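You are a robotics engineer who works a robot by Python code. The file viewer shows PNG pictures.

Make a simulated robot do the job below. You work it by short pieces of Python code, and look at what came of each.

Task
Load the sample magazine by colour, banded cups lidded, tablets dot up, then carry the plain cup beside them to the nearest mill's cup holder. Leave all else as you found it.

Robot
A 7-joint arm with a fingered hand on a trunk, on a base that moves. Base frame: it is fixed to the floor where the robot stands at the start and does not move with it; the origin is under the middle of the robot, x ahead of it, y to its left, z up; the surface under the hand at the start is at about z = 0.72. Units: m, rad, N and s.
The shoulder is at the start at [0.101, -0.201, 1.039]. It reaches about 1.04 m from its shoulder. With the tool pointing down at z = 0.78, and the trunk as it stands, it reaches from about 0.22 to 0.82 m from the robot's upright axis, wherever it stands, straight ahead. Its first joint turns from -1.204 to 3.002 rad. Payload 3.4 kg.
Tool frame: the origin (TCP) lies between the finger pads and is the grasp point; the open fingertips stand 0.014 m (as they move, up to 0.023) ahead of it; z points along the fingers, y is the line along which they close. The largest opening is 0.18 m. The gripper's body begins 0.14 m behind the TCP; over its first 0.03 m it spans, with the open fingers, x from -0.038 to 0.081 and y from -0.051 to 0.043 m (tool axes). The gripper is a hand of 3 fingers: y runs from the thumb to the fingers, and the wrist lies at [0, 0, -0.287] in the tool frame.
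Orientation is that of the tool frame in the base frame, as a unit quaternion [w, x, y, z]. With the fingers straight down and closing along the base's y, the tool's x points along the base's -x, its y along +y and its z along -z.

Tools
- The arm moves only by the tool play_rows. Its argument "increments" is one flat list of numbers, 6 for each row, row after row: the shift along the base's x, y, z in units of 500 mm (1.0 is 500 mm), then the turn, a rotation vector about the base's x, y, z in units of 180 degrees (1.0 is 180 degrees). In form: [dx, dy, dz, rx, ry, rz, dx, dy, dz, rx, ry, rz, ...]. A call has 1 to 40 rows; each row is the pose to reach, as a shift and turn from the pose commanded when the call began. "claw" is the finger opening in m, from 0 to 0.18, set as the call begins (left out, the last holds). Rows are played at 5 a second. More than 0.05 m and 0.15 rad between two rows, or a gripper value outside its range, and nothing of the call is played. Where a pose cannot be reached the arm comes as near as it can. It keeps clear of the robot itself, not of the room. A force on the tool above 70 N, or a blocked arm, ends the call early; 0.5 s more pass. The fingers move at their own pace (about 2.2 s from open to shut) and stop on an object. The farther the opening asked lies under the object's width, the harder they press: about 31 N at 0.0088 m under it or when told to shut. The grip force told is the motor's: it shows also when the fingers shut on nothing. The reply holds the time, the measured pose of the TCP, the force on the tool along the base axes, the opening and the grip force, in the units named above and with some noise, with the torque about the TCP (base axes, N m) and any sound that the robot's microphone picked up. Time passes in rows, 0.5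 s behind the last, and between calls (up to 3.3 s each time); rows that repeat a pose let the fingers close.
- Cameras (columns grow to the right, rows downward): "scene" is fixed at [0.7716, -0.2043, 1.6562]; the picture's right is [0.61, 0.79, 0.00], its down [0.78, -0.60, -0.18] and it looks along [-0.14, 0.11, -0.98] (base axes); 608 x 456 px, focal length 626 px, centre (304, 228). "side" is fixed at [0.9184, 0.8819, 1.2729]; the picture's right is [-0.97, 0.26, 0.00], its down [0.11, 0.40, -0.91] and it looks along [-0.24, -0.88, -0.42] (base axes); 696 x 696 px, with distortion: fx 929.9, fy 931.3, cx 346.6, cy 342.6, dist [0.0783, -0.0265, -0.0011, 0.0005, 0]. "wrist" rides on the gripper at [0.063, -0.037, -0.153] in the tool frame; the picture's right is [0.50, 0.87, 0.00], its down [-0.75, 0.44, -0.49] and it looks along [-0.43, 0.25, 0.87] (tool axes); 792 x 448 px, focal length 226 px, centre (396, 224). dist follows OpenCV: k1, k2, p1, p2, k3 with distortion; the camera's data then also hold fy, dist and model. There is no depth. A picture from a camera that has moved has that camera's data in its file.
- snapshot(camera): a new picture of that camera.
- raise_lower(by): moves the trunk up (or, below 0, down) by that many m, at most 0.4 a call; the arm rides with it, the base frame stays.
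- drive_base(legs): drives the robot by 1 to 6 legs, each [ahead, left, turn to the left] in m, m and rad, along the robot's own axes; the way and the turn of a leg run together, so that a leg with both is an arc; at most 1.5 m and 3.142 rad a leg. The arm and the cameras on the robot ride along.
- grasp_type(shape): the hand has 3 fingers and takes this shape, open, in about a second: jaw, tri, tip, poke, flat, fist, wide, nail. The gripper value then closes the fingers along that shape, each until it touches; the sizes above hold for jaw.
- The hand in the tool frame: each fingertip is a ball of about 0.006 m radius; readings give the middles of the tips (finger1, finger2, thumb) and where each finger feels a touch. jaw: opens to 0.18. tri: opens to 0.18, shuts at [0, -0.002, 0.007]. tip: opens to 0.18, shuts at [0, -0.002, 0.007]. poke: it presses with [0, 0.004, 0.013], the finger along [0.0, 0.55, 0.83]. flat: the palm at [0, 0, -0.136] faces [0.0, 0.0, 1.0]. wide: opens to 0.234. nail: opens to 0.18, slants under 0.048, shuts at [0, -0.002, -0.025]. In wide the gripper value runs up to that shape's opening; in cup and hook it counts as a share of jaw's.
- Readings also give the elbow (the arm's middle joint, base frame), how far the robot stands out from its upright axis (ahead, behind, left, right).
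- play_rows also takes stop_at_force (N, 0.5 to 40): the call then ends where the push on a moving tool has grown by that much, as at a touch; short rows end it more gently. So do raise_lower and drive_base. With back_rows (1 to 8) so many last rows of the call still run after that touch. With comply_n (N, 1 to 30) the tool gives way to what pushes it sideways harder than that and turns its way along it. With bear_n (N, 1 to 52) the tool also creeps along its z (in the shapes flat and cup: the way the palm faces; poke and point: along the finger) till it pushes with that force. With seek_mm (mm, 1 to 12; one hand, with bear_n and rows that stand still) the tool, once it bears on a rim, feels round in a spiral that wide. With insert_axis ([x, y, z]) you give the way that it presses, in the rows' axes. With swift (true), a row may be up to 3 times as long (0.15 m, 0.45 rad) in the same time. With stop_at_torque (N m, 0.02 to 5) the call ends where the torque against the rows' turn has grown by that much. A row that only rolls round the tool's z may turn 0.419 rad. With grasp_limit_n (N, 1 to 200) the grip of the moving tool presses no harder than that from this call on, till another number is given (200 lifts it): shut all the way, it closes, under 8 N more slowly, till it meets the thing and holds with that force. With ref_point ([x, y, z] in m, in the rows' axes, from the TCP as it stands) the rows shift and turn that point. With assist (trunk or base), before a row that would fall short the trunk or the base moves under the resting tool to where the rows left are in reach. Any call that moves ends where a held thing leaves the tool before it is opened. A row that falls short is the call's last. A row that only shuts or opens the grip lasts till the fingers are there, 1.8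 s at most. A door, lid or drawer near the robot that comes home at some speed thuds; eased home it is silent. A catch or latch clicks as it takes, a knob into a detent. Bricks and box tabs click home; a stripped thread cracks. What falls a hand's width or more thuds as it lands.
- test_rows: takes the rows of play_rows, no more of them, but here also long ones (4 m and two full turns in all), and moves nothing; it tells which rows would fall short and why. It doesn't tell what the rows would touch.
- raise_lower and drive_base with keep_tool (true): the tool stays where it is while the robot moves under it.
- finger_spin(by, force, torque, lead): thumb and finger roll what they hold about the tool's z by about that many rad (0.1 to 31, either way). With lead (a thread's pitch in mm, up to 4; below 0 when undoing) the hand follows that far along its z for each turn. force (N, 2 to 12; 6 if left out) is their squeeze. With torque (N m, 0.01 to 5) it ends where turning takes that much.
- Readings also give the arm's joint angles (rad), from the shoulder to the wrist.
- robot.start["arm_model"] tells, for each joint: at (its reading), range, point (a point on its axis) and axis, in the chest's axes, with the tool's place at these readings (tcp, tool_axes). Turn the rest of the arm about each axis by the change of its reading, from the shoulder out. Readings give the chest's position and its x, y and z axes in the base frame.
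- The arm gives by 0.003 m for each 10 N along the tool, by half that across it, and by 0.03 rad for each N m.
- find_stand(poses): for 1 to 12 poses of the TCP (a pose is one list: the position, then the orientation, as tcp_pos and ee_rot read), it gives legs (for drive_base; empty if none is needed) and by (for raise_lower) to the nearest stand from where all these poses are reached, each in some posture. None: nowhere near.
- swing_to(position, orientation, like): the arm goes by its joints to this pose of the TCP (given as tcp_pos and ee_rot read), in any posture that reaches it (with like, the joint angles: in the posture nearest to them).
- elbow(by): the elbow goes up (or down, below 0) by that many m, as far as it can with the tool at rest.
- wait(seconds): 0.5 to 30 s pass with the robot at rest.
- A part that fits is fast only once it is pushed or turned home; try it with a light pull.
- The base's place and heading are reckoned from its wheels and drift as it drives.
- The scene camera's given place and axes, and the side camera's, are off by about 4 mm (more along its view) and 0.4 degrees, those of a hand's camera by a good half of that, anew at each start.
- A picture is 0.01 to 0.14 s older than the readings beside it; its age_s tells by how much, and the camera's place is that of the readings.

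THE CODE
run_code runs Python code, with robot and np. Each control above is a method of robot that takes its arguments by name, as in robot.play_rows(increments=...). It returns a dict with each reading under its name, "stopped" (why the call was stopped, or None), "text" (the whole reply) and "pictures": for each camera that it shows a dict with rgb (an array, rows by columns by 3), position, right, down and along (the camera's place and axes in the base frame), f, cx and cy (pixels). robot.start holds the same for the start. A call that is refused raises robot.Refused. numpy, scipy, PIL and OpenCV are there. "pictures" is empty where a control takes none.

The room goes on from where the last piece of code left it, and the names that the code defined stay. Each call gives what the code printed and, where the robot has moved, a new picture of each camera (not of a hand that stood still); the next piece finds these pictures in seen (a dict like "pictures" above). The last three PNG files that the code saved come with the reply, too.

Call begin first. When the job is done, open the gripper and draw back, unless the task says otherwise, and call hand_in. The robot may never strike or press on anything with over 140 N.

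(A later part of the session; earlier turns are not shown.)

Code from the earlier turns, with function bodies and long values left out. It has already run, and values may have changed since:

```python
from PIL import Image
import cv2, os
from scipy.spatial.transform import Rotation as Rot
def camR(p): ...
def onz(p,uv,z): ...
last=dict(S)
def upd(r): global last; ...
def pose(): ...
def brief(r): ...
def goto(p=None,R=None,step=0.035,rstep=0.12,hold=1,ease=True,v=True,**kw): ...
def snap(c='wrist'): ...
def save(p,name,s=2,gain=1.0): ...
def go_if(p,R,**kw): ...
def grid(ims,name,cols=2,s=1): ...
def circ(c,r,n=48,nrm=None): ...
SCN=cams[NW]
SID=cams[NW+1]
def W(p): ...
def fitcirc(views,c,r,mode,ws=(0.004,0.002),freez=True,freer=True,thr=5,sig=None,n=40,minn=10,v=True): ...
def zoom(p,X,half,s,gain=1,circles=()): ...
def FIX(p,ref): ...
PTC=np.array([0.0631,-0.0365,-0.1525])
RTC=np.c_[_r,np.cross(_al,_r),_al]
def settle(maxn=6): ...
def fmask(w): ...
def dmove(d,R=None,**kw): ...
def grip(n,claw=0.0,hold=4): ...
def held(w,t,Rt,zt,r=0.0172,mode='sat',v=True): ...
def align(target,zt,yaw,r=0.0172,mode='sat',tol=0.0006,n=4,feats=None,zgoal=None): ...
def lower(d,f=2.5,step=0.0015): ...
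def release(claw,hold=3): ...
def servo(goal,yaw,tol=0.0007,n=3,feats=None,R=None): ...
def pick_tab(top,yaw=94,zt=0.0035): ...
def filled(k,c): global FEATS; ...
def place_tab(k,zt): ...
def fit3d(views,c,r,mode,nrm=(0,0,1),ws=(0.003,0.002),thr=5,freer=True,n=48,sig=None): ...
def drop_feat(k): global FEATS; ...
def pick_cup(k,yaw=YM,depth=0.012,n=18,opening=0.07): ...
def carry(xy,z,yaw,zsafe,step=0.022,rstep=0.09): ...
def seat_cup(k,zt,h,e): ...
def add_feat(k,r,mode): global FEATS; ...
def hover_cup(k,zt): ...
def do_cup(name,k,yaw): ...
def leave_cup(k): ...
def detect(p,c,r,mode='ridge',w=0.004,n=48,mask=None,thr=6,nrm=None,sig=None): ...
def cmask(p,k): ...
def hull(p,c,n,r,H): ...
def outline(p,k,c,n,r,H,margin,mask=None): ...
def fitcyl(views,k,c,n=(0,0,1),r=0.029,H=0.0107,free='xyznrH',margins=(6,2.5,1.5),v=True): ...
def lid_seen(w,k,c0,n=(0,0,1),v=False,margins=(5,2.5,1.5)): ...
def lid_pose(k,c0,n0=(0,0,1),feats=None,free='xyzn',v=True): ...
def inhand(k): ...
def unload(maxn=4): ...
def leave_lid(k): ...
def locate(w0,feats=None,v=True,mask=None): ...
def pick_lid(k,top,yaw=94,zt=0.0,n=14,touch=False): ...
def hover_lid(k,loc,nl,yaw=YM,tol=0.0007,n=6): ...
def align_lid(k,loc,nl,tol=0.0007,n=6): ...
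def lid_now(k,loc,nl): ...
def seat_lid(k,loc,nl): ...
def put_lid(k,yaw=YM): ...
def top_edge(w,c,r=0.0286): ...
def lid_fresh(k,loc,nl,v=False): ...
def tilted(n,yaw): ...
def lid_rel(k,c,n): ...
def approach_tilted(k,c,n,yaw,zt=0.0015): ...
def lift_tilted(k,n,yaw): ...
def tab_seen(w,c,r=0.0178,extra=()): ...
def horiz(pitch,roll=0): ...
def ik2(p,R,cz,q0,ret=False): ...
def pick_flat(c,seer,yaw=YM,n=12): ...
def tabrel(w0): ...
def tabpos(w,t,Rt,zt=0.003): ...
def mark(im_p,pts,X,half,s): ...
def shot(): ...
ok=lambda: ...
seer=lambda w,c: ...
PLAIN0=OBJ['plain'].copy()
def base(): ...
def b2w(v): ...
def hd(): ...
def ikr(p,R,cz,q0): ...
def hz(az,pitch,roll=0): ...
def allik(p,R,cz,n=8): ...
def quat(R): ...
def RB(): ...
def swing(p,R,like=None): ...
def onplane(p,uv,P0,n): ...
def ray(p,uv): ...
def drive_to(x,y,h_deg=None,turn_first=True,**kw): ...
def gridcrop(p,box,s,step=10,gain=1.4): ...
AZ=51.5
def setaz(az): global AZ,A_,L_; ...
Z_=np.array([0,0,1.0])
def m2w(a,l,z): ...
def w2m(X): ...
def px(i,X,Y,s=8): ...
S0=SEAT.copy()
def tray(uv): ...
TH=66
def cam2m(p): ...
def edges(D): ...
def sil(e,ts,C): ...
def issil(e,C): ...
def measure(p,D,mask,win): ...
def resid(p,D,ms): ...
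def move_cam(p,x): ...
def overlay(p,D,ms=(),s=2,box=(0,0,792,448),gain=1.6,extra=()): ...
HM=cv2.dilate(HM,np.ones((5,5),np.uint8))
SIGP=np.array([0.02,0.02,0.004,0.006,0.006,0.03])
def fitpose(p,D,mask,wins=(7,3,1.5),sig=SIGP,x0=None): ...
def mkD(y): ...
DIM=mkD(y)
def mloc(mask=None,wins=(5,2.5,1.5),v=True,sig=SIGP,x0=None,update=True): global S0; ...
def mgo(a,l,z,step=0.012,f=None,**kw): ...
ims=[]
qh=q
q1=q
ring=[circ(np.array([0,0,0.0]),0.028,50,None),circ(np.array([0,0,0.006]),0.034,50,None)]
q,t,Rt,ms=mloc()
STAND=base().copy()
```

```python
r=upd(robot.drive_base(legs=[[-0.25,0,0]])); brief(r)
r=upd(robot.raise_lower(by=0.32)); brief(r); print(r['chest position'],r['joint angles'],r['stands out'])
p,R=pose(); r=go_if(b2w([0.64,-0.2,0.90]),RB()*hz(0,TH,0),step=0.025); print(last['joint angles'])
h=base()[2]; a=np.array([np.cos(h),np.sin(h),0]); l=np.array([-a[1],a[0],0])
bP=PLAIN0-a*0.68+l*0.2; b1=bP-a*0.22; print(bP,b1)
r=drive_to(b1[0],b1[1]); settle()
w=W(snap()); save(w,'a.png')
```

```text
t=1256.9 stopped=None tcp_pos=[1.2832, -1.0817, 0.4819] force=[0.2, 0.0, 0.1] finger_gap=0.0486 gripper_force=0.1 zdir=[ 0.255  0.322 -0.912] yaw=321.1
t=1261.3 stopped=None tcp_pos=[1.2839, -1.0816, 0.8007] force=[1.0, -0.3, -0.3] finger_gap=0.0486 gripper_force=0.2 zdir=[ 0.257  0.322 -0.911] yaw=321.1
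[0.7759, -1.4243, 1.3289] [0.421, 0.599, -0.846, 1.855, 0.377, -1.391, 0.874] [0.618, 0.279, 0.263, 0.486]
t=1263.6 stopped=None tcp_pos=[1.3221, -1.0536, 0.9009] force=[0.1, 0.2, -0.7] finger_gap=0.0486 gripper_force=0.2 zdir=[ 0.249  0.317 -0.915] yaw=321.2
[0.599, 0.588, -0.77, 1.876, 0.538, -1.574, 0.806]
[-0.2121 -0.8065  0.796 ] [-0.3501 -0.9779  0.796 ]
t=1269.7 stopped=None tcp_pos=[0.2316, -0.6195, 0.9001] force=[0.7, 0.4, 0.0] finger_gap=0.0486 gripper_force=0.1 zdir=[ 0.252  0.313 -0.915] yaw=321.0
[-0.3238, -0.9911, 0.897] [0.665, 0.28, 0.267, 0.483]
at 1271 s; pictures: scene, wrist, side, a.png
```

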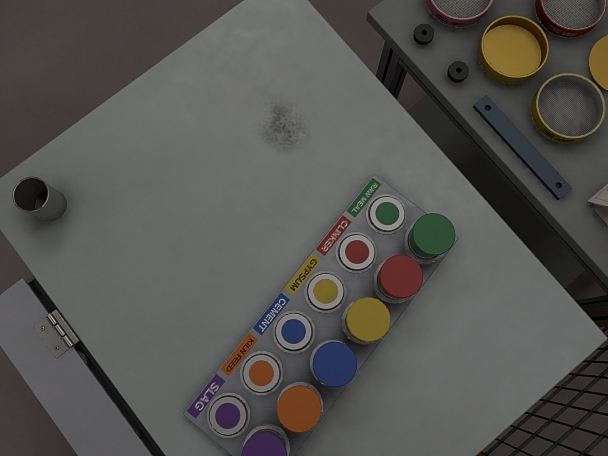

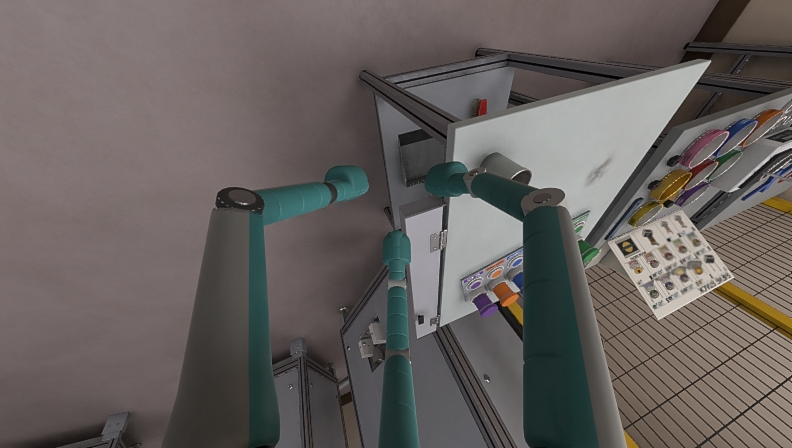

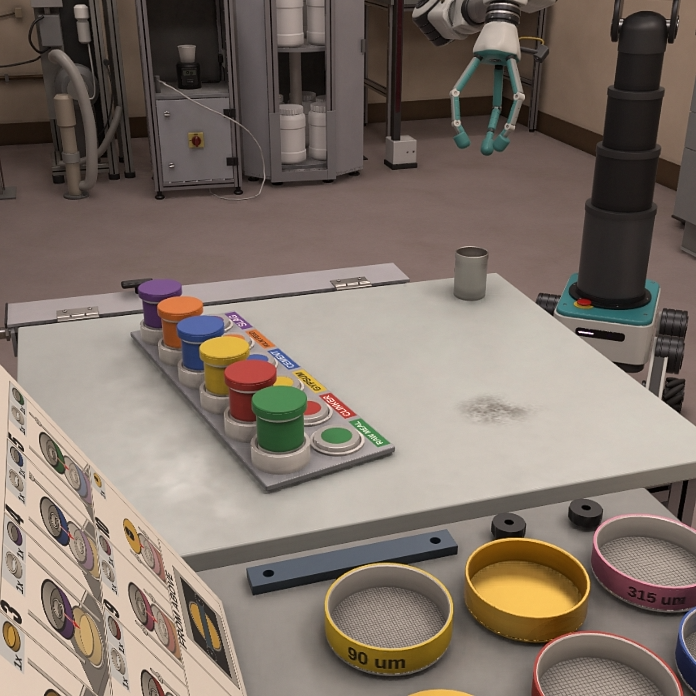

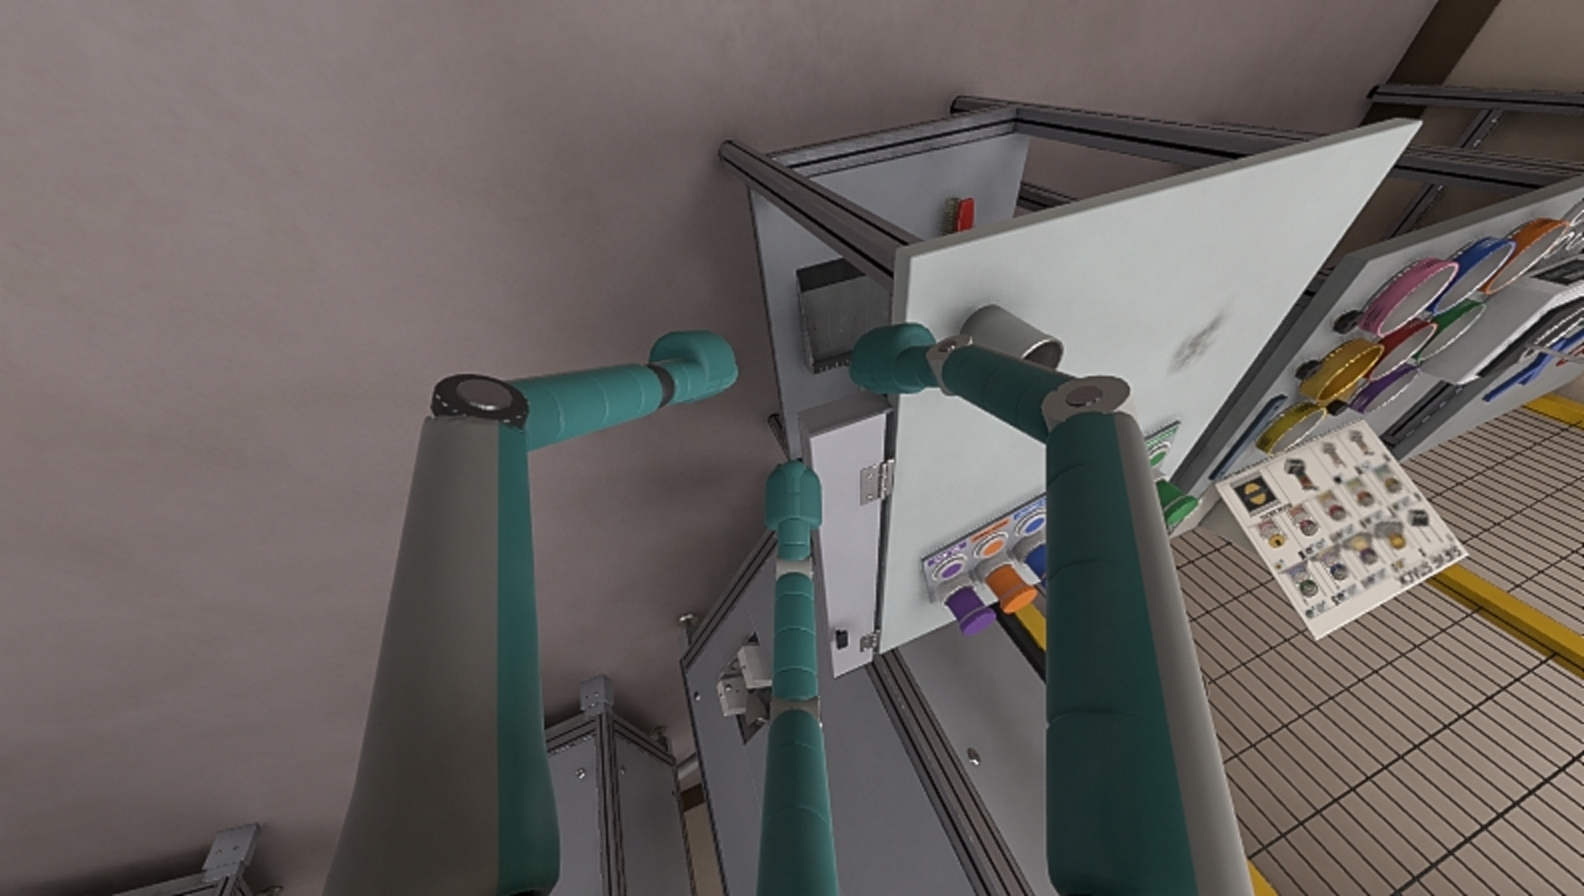

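```python
c=onz(w,(519,176),0.796); print(c, onz(w,(455,128),0.7242))
h=base()[2]; a=np.array([np.cos(h),np.sin(h),0]); l=np.array([-a[1],a[0],0])
bP=c-a*0.68+l*0.2
r=drive_to(bP[0],bP[1]); 
r=go_if(np.r_[(c-a*0.01)[:2],0.85],RB()*hz(0,TH,0),step=0.015,claw=0.075); settle(); print(last['joint angles'])
w=W(snap())
Image.fromarray(zoom(w,c,120,4,circles=[(c,0.0248),(c-[0,0,0.0715],0.0245)])).save('a.png')
```

```text
[ 0.3419 -0.3801  0.796 ] [ 0.2698 -0.4586  0.7242]
t=1272.7 stopped=None tcp_pos=[0.311, -0.4185, 0.8999] force=[-0.5, -0.4, -0.4] finger_gap=0.0486 gripper_force=0.1 zdir=[ 0.248  0.316 -0.916] yaw=321.4
[-0.245, -0.7959, 0.898] [0.665, 0.283, 0.259, 0.484]
t=1274.6 stopped=None tcp_pos=[0.3349, -0.3898, 0.8504] force=[0.9, 0.4, 0.0] finger_gap=0.0744 gripper_force=0.1 zdir=[ 0.256  0.317 -0.913] yaw=321.4
[0.621, 0.522, -0.812, 1.662, 0.494, -1.431, 0.747]
at 1276 s; pictures: scene, wrist, side, a.png
```

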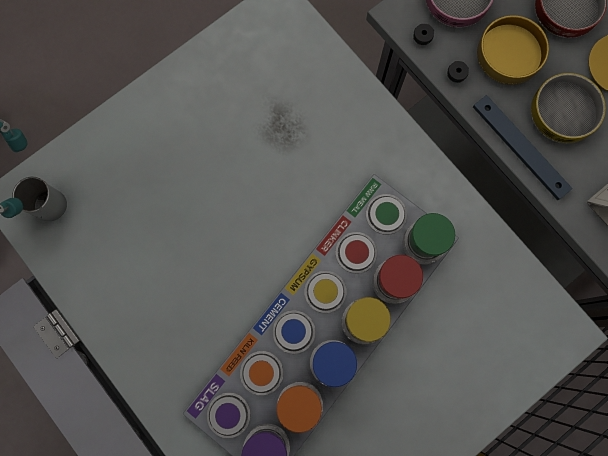

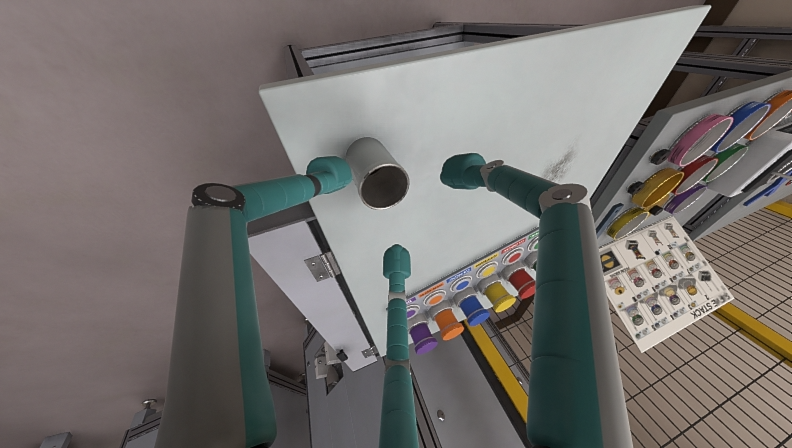

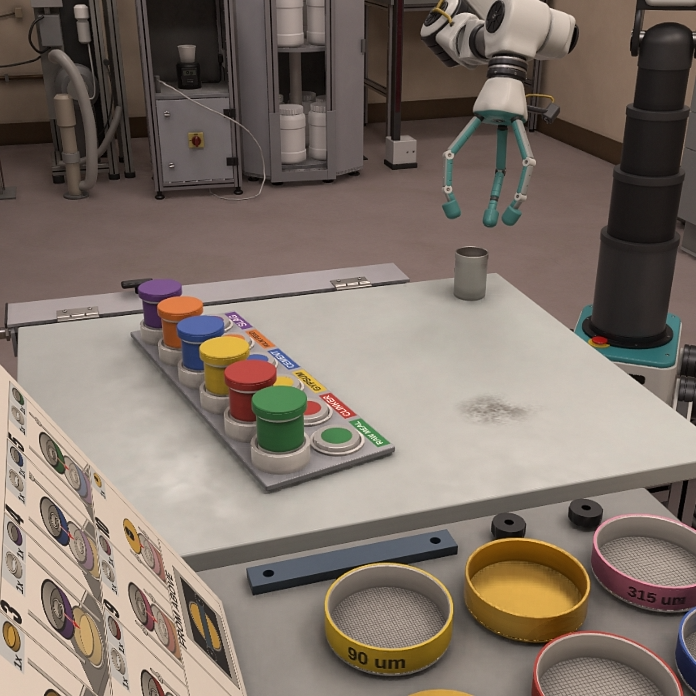

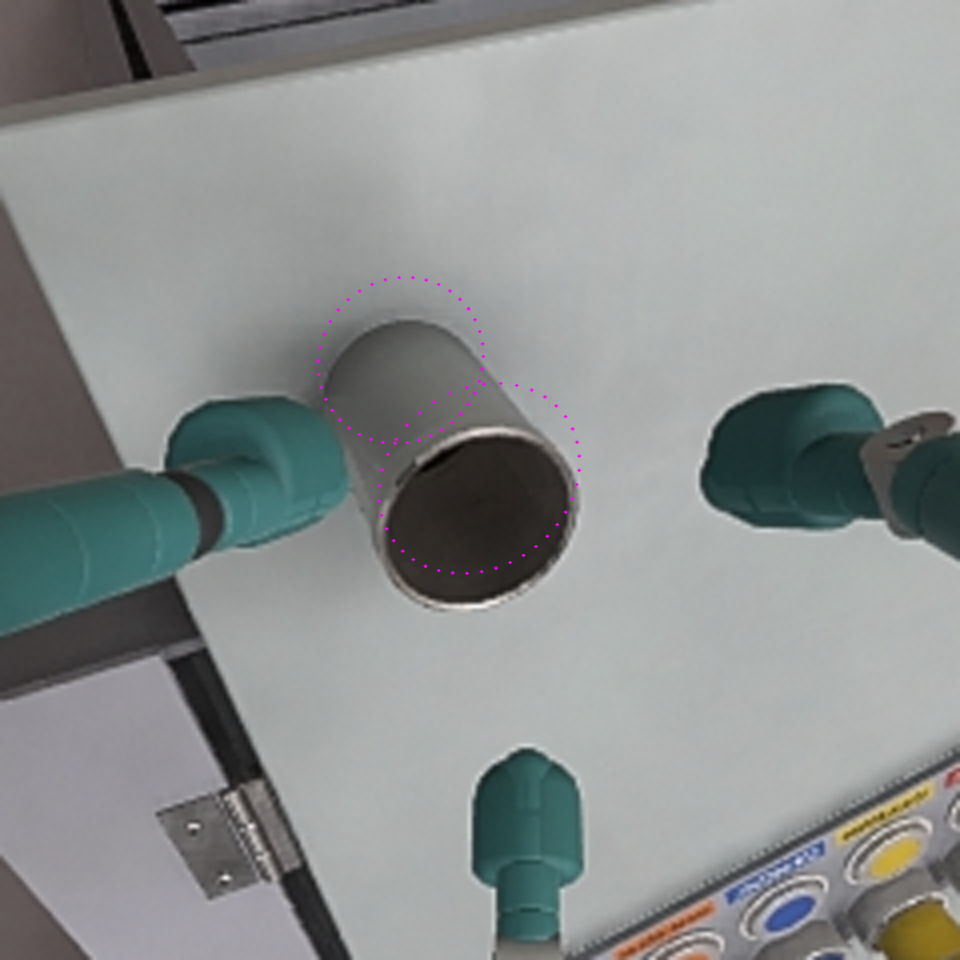

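```python
c=onz(w,(384.5,186.8),0.796)
def toolof(w0):
    Rt0=camR(w0).T@RTC.T; return np.array(w0['position'])-Rt0@PTC, Rot.from_matrix(Rt0)
def rimfit(c):
    w0=snap(); w=W(w0); t,Rt=toolof(w0); m=fmask(w)
    c1,r1=fitcirc([(w,m)],c,0.0248,'ridge',ws=(0.004,0.002),freez=False,v=False)
    c2,r2=fitcirc([(w,m)],c1,0.0248,'ridge',ws=(0.002,),freez=True,freer=False,v=False)
    d=c1-t; print('rim',c1,round(r1,4),'| free z',c2,'| rel a,l,z',np.round(np.array([d@a,d@l,d[2]])*1e3,1)); return w,t,Rt,c1,c2
w,t,Rt,c,c2=rimfit(c)
RG=RB()*hz(0,TH,0)
for dz in (0.028,0.012):
    g=c-a*0.0034+[0,0,dz]; dmove(g-t,RG,step=0.008,hold=2,v=False,claw=0.066); settle(); w,t,Rt,c,c2=rimfit(c)
s_=FIX(snap('side'),SID)
grid([zoom(w,c,90,4,circles=[(c,0.0248),(c-[0,0,0.0715],0.0245)]),zoom(s_,PLAIN0,60,6)],'a.png')
```

```text
rim [ 0.3531 -0.3807  0.796 ] 0.0253 | free z [ 0.3505 -0.3816  0.7996] | rel a,l,z [ 19.  -10.1 -53.4]
rim [ 0.3557 -0.3804  0.796 ] 0.0252 | free z [ 0.3539 -0.381   0.7985] | rel a,l,z [  2.5  -0.8 -28.1]
rim [ 0.3541 -0.3796  0.796 ] 0.0257 | free z [ 0.3519 -0.3793  0.7975] | rel a,l,z [  3.2  -0.8 -11.9]
at 1280 s; pictures: scene, wrist, side, a.png
```

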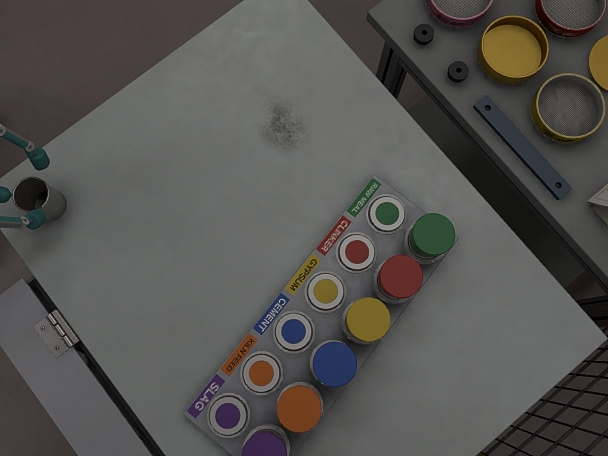

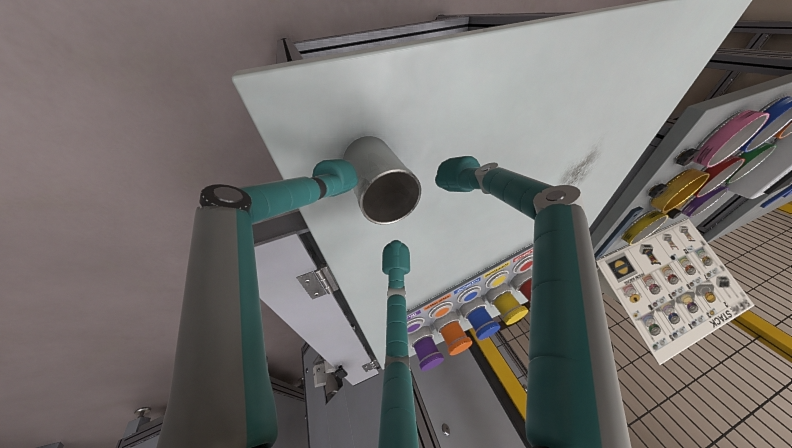

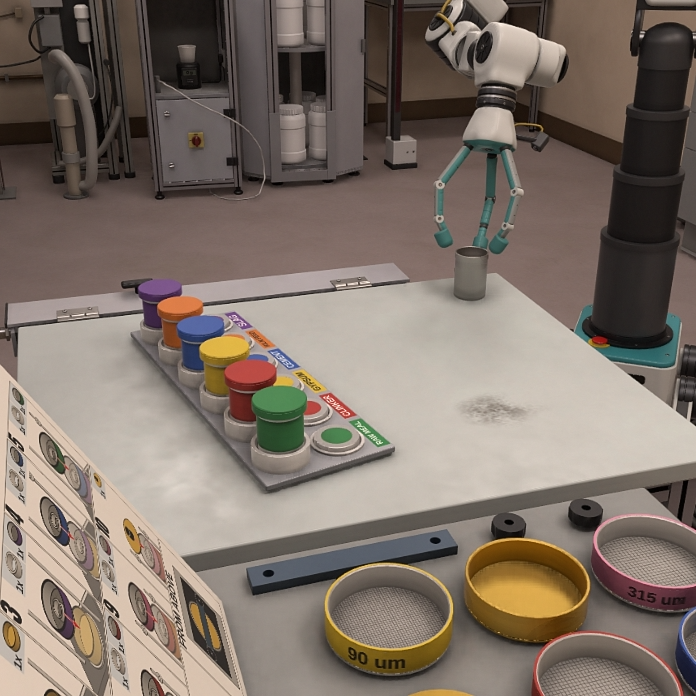

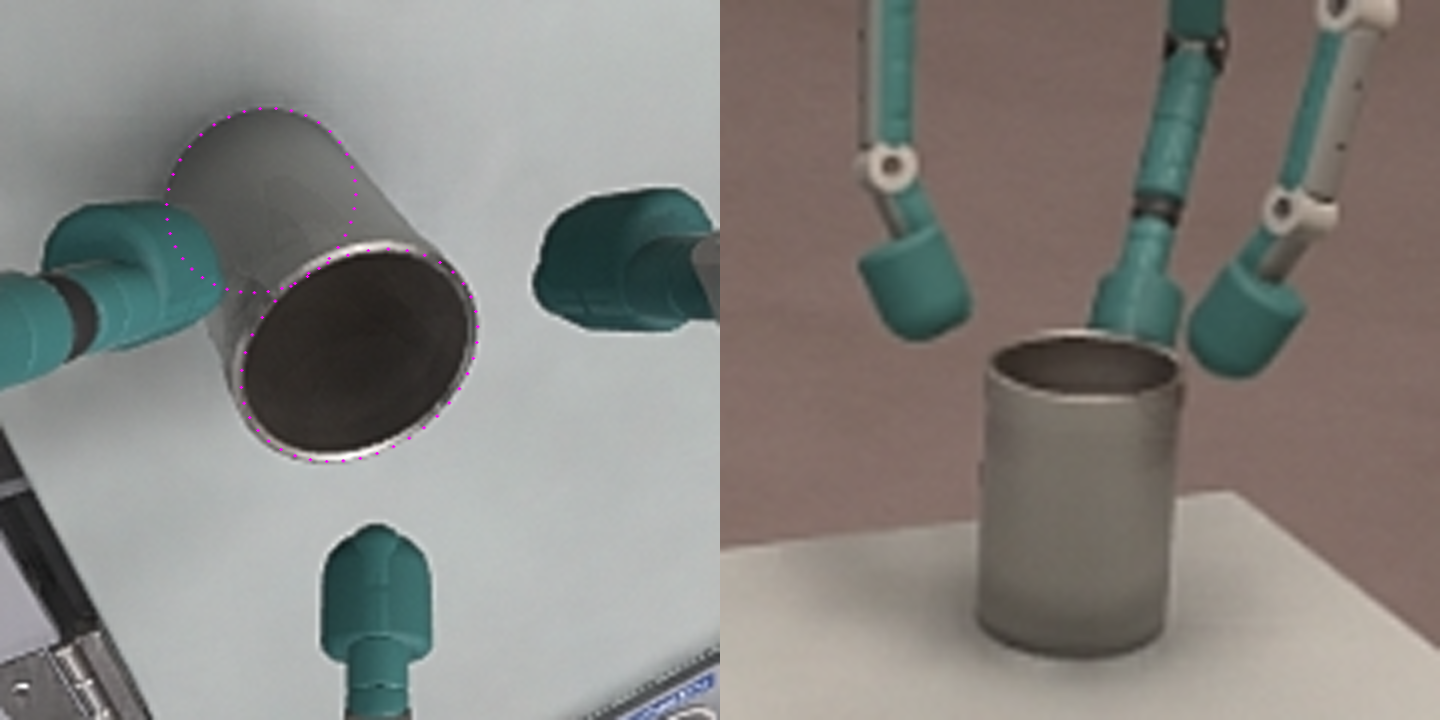

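```python
g=c-a*0.0034-l*0.0+[0,0,-0.0085]; dmove(g-t,RG,step=0.004,hold=2,v=False,stop_at_force=2.5); settle(); brief(last); w,t,Rt,c,c2=rimfit(c)
s_=FIX(snap('side'),SID); sc=FIX(snap('scene'),SCN)
sh=PLAIN0-c
tips=[t+Rt.apply(np.array(x)-[0,0,0.0025])+sh for x in last['fingertips']]; print(np.round(np.array(tips)-PLAIN0,4))
def balls(p,pts,r=0.006): return [(q_,r,p['along']) for q_ in pts]
grid([zoom(w,c,60,6,circles=[(c,0.0248),(c-[0,0,0.0715],0.0245)]+balls(w,[q_-sh for q_ in tips])),zoom(s_,PLAIN0-[0,0,0.01],45,8,circles=[(PLAIN0,0.0248)]+balls(s_,tips))],'a.png')
```

```text
t=1283.0 stopped=None tcp_pos=[0.3534, -0.3841, 0.7893] force=[0.0, 0.0, -1.1] mean force=[0.3, 0.0, 0.09] finger_gap=0.066 gripper_force=0.1 zdir=[ 0.253  0.313 -0.915] yaw=321.2
rim [ 0.3546 -0.3815  0.796 ] 0.0251 | free z [ 0.353  -0.382   0.7977] | rel a,l,z [2.5 1.4 8.1]
[[-0.0143  0.034  -0.0044]
 [ 0.0384 -0.0087 -0.0048]
 [-0.0215 -0.029  -0.0277]]
at 1283 s; pictures: scene, wrist, side, a.png
```

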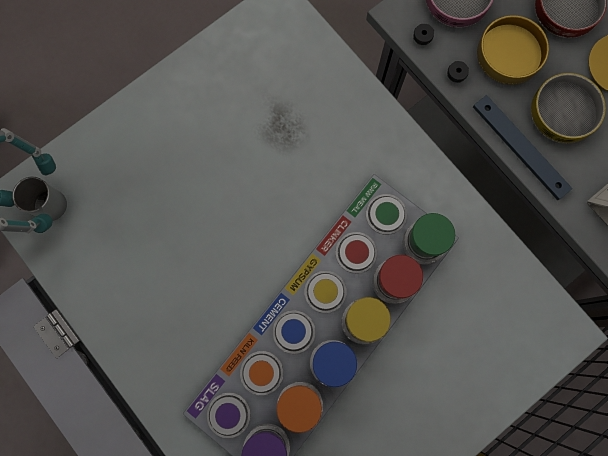

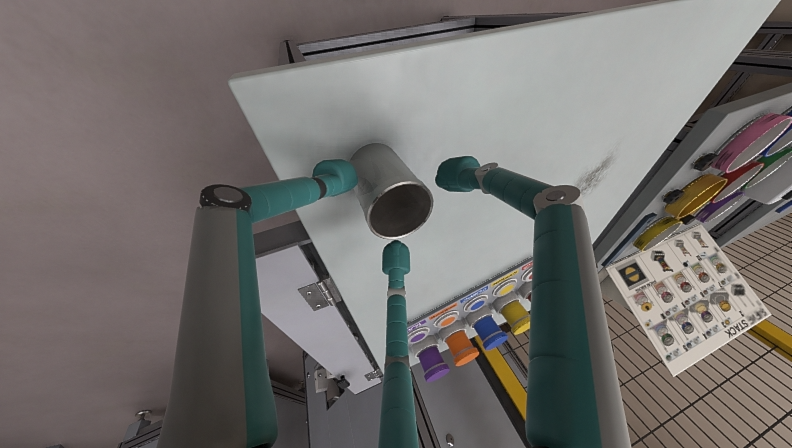

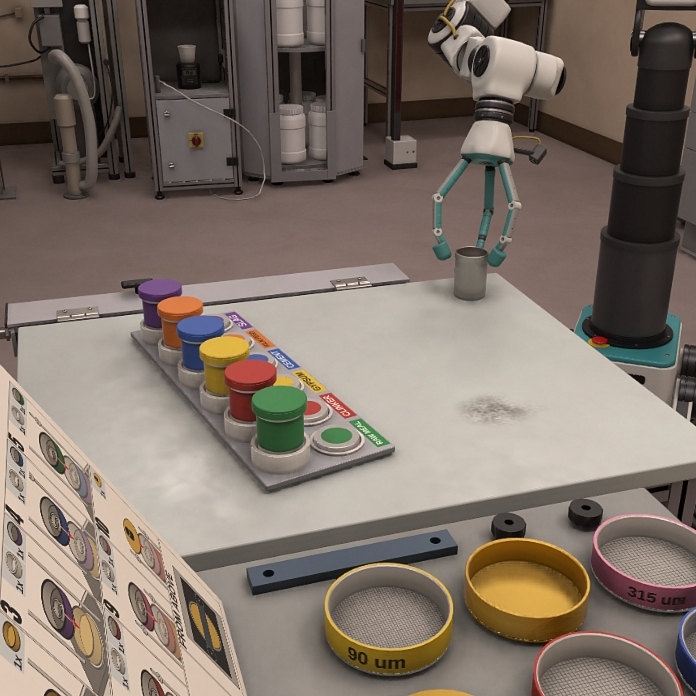

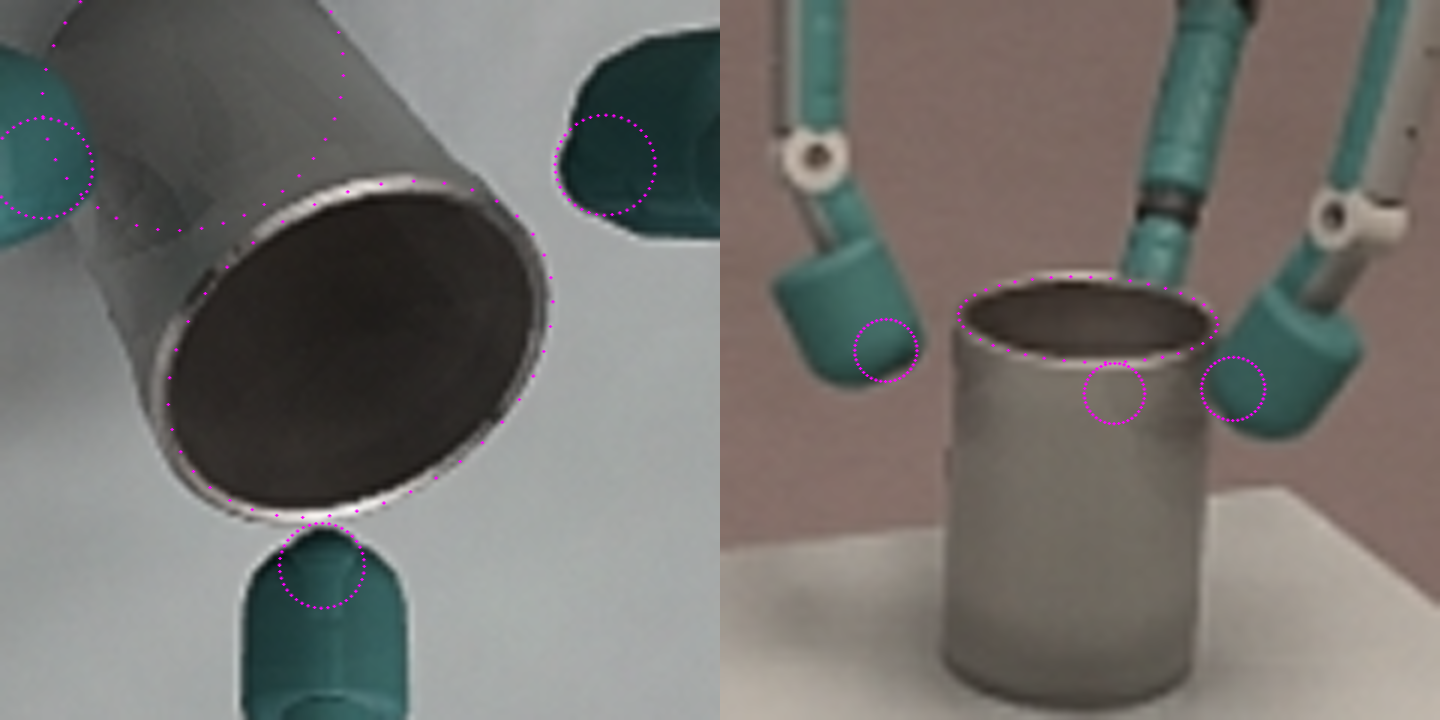

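```python
dmove(l*0.0012-a*0.0008+[0,0,-0.0015],RG,step=0.002,hold=2,v=False); settle(); w,t,Rt,c,c2=rimfit(c)
ims=[]
def cupshot():
    w0=snap(); w=W(w0); s_=FIX(snap('side'),SID); t,Rt=toolof(w0)
    cc=t+Rt.apply(CREL); nn=Rt.apply(NREL); cs=[(cc,0.0248,nn),(cc-nn*0.0715,0.0248,nn)]
    ims.extend([zoom(w,cc-nn*0.02,60,5,circles=cs),zoom(s_,cc-nn*0.03+sh,43,7,circles=[(x+sh,y,z) for x,y,z in cs])])
    return w
CREL=Rt.inv().apply(c-t); NREL=Rt.inv().apply(Z_); print(CREL,NREL)
grip(6,hold=5); wg1=cupshot()
grip(18,hold=4); wg2=cupshot()
grid(ims,'a.png')
```

```text
rim [ 0.3569 -0.3818  0.796 ] 0.026 | free z [ 0.3521 -0.3832  0.8007] | rel a,l,z [ 5.3 -1.2  8.2]
[-0.0013  0.0082 -0.0054] [-0.0005  0.4067 -0.9135]
t=1286.9 stopped=None tcp_pos=[0.3514, -0.3857, 0.7865] force=[0.1, 0.1, 0.0] mean force=[0.04, -0.02, -0.07] finger_gap=0.0485 gripper_force=6.6 zdir=[ 0.252  0.32  -0.913] yaw=321.6 | touch: [[0.0224, 0.0124, 0.0062], [-0.0238, 0.014, 0.0063], [0.0002, -0.0259, 0.0085]]
   tips [[0.0256, 0.0151, 0.007], [-0.0272, 0.0161, 0.0072], [-0.0002, -0.0289, 0.0076]]
t=1287.8 stopped=None tcp_pos=[0.3514, -0.3856, 0.7863] force=[0.3, -0.2, 0.1] mean force=[0.09, -0.26, -0.11] finger_gap=0.0485 gripper_force=18.3 zdir=[ 0.252  0.32  -0.913] yaw=321.6 | touch: [[0.0212, 0.0118, 0.0057], [-0.024, 0.0137, 0.0063], [-0.0003, -0.0256, 0.0068]]
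   tips [[0.0252, 0.0154, 0.007], [-0.0273, 0.0156, 0.0069], [0.0002, -0.0282, 0.0055]]
at 1288 s; pictures: scene, wrist, side, a.png
```

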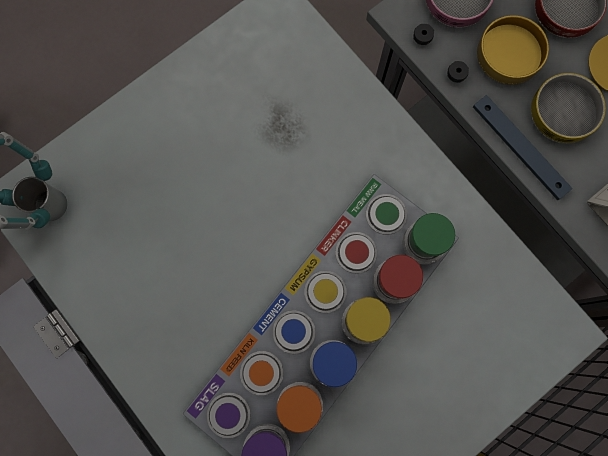

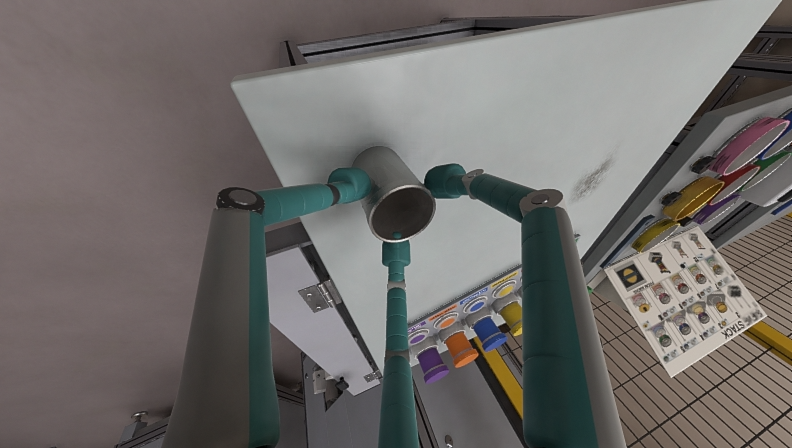

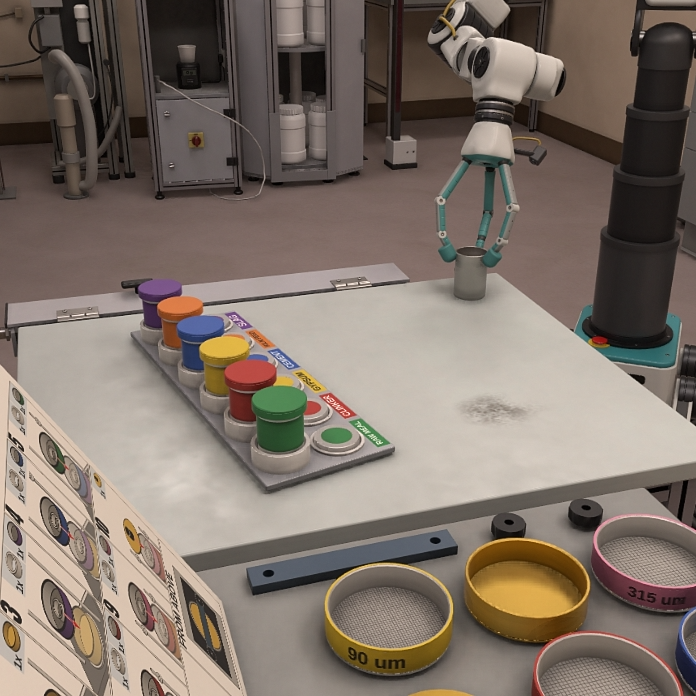

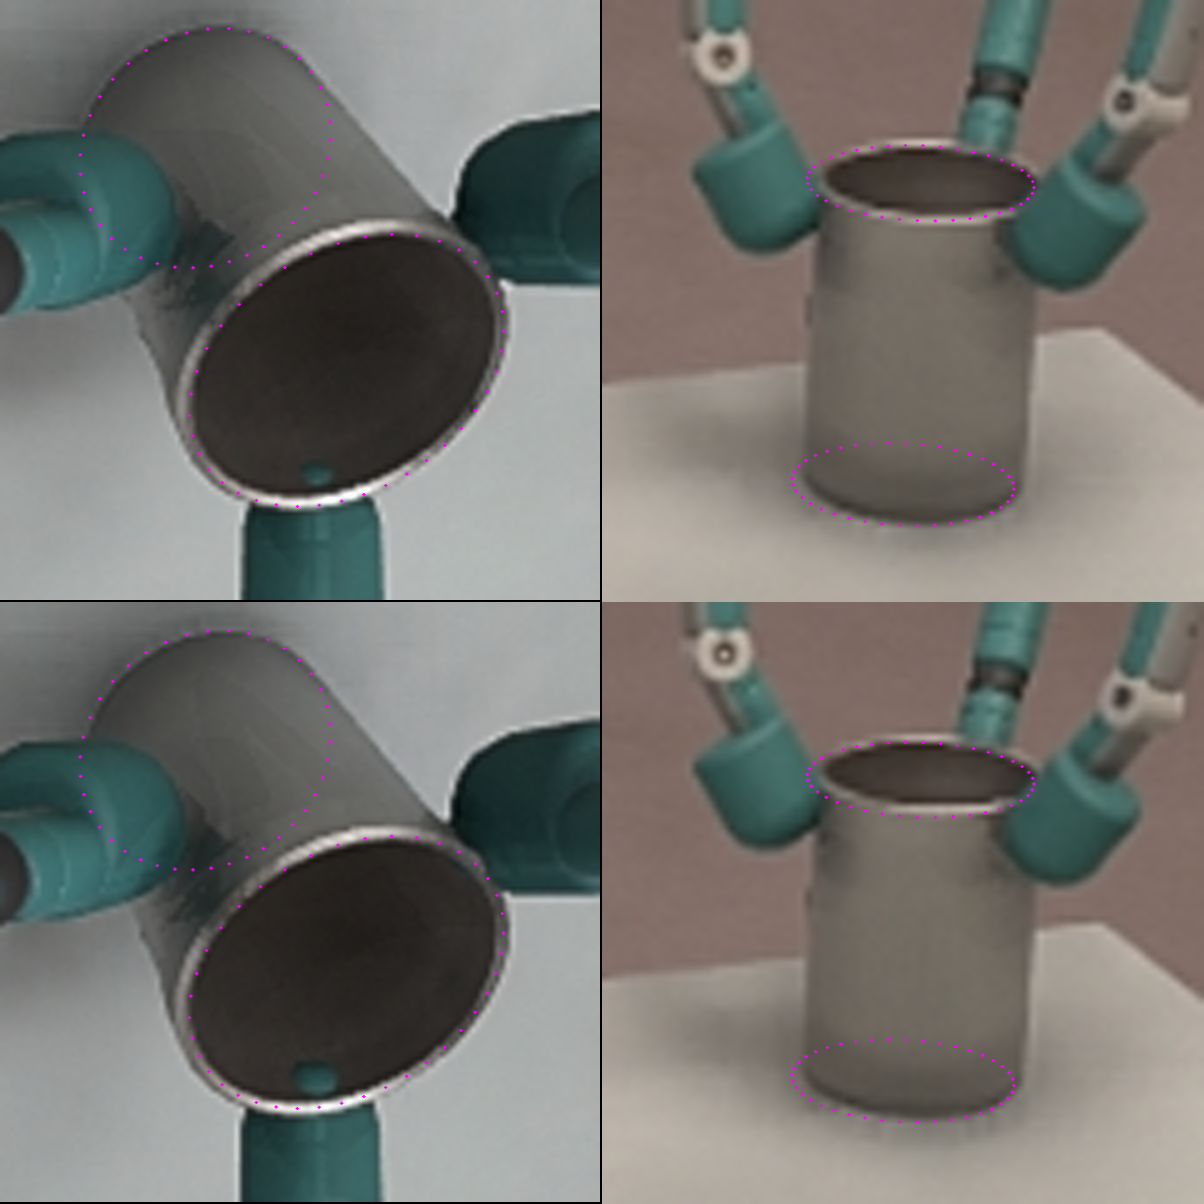

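```python
ims=[]
r=dmove([0,0,0.008],step=0.002,hold=2); settle(); wg3=cupshot(); print(last['fingertips'])
r=upd(robot.wait(seconds=12)); brief(r); wg4=cupshot(); print(last['fingertips'])
grid(ims,'a.png')
```

```text
t=1289.7 stopped=None tcp_pos=[0.3519, -0.3844, 0.794] force=[0.2, -0.9, -1.9] mean force=[0.04, -0.41, -2.04] finger_gap=0.0485 gripper_force=18.2 zdir=[ 0.252  0.32  -0.913] yaw=321.6 | touch: [[0.0217, 0.0141, 0.0059], [-0.0245, 0.0142, 0.0056], [0.0002, -0.0246, 0.0072]]
[[0.0252, 0.0154, 0.007], [-0.0273, 0.0156, 0.0069], [0.0002, -0.0282, 0.0055]]
t=1302.2 stopped=None tcp_pos=[0.3517, -0.3843, 0.7939] force=[-0.5, -1.1, -2.4] mean force=[0.02, 0.0, -2.04] finger_gap=0.0489 gripper_force=18.0 zdir=[ 0.252  0.32  -0.913] yaw=321.6 | touch: [[0.0219, 0.0136, 0.0063], [-0.024, 0.014, 0.0063], [0.0004, -0.0245, 0.0066]]
[[0.0252, 0.0154, 0.007], [-0.0275, 0.0164, 0.0076], [0.0002, -0.0282, 0.0055]]
at 1302 s; pictures: scene, wrist, side, a.png
```

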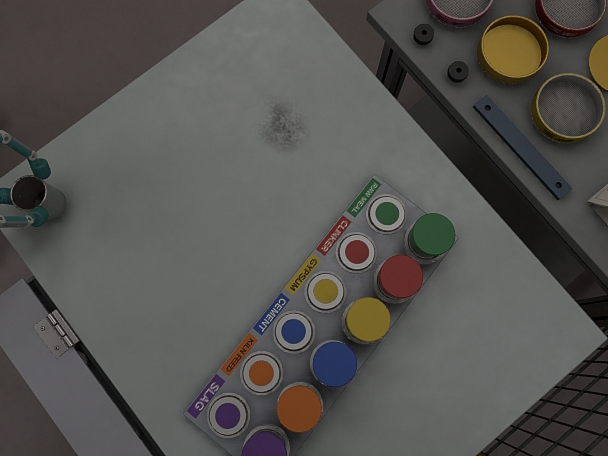

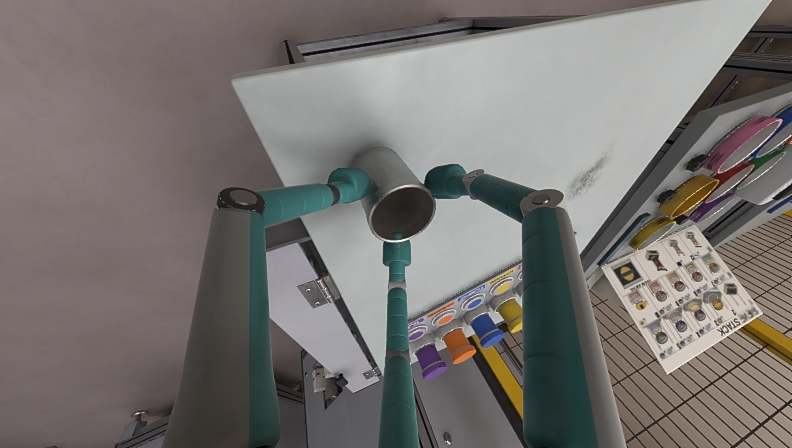

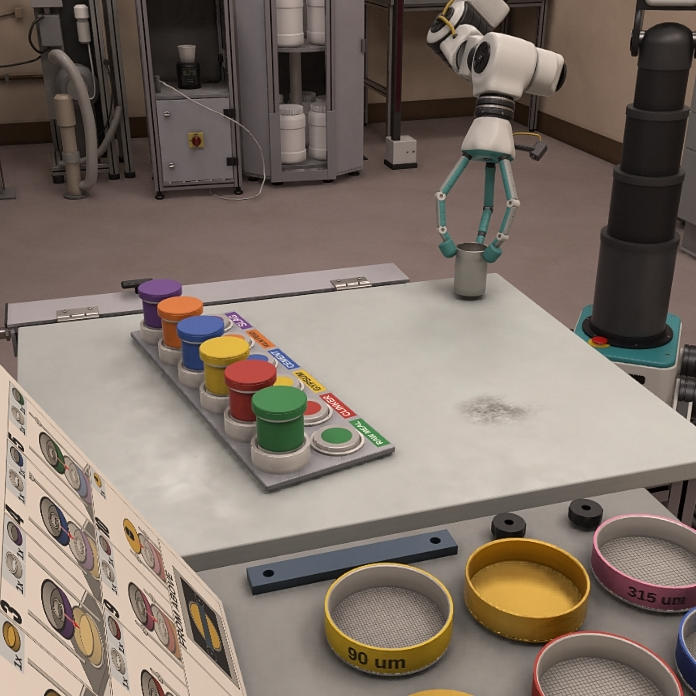

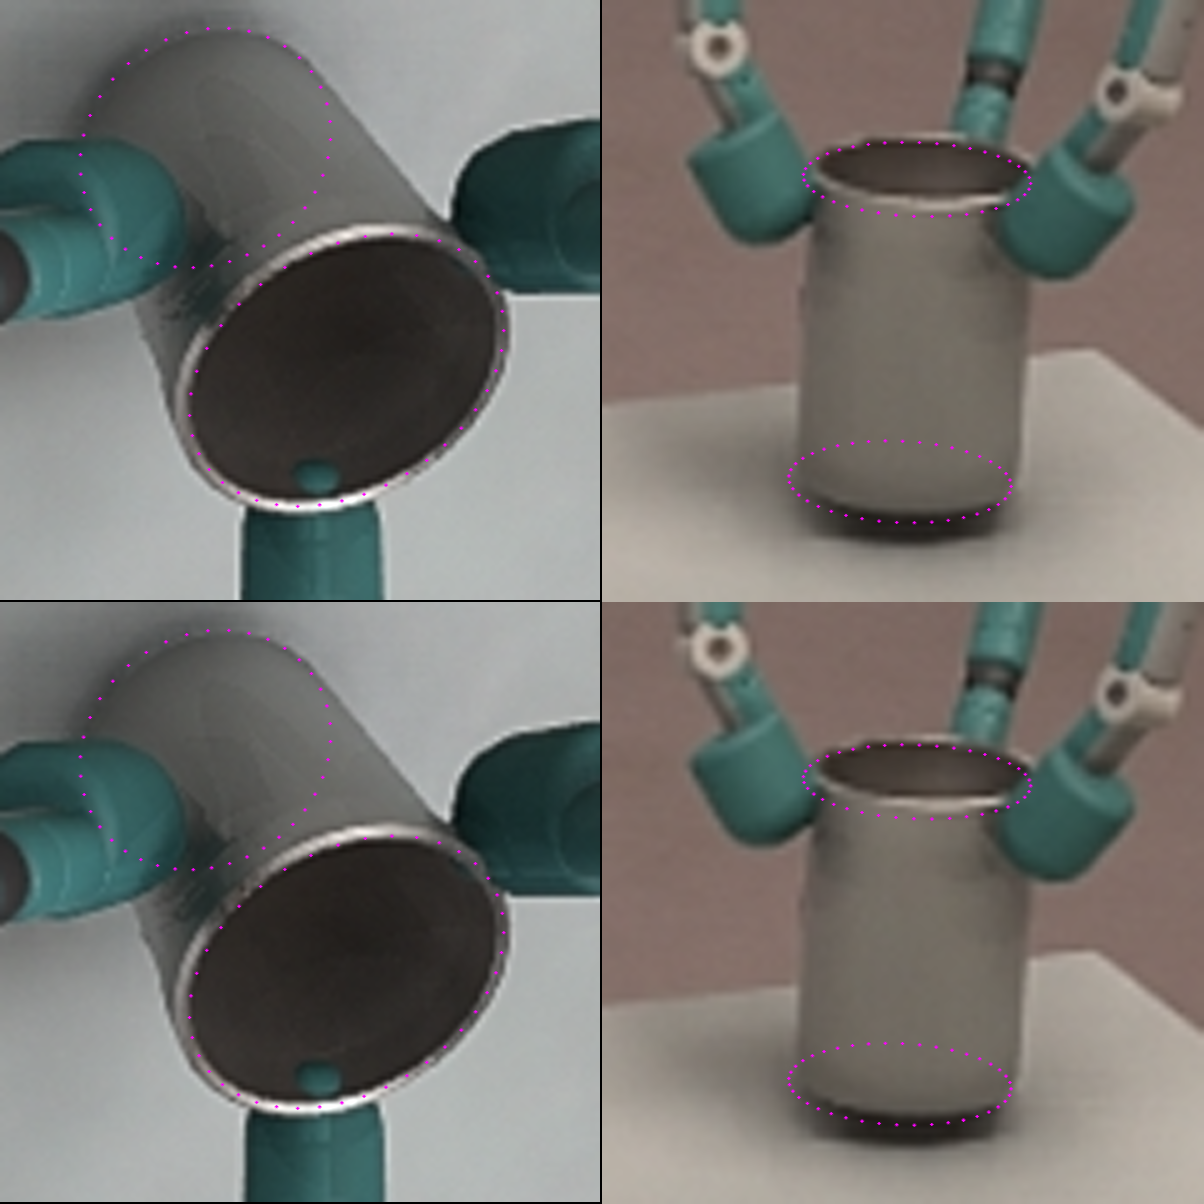

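```python
def cupimg():
    w=snap(); return cv2.resize(w['rgb'][135:255,335:455],None,fx=4,fy=4,interpolation=cv2.INTER_CUBIC)
ims=[cupimg()]
r=dmove(-a*0.02+[0,0,0.035],step=0.010); 
r=dmove(a*0.0+l*0.02,step=0.02,ease=False,hold=1,v=False); r=dmove(-l*0.02,step=0.02,ease=False,hold=2); ims.append(cupimg()); print(last['fingertips'])
r=upd(robot.drive_base(legs=[[-0.28,0,0]])); brief(r); ims.append(cupimg()); print(last['fingertips'])
if r['stopped'] is None and all(x is not None for x in last['touch']):
    hS=STAND[2]; pre=STAND[:2]-0.25*np.array([np.cos(hS),np.sin(hS)])
    r=drive_to(pre[0],pre[1]); ims.append(cupimg()); print(last['fingertips'],last['joint angles'])
grid(ims,'a.png')
```

```text
t=1304.0 stopped=None tcp_pos=[0.3397, -0.4002, 0.8289] force=[-0.5, -0.3, -1.9] finger_gap=0.0489 gripper_force=17.8 zdir=[ 0.252  0.32  -0.913] yaw=321.6 | touch: [[0.0219, 0.0138, 0.0066], [-0.0235, 0.0132, 0.0065], [-0.0002, -0.0256, 0.0068]]
t=1305.9 stopped=None tcp_pos=[0.3383, -0.4005, 0.8299] force=[-0.2, 0.5, -2.0] mean force=[0.05, -0.37, -1.69] finger_gap=0.0489 gripper_force=17.9 zdir=[ 0.254  0.32  -0.913] yaw=321.7 | touch: [[0.0227, 0.0144, 0.0065], [-0.024, 0.0143, 0.006], [0.0002, -0.0245, 0.0072]]
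[[0.0252, 0.0154, 0.007], [-0.0275, 0.0164, 0.0076], [0.0002, -0.0282, 0.0055]]
t=1308.4 stopped=None tcp_pos=[0.1695, -0.6189, 0.8298] force=[-0.4, -0.6, -1.9] finger_gap=0.0468 gripper_force=18.0 zdir=[ 0.251  0.316 -0.915] yaw=321.5 | touch: [[0.0215, 0.0124, 0.0064], [-0.0243, 0.0134, 0.0059], [0.0006, -0.0246, 0.0083]]
[[0.0252, 0.0154, 0.007], [-0.0256, 0.0153, 0.0058], [0.0009, -0.0285, 0.007]]
t=1315.0 stopped=None tcp_pos=[1.3258, -1.0208, 0.831] force=[0.6, 0.5, -1.0] finger_gap=0.0471 gripper_force=18.1 zdir=[ 0.25   0.322 -0.913] yaw=322.3 | touch: [[0.0218, 0.013, 0.0063], [-0.0241, 0.013, 0.0058], [-0.0002, -0.0247, 0.0079]]
[0.7488, -1.4213, 0.915] [0.697, 0.275, 0.267, 0.466]
[[0.0252, 0.0154, 0.007], [-0.0266, 0.0147, 0.0059], [0.0009, -0.0285, 0.007]] [0.59, 0.536, -0.808, 1.655, 0.489, -1.391, 0.737]
at 1315 s; pictures: scene, wrist, side, a.png
```

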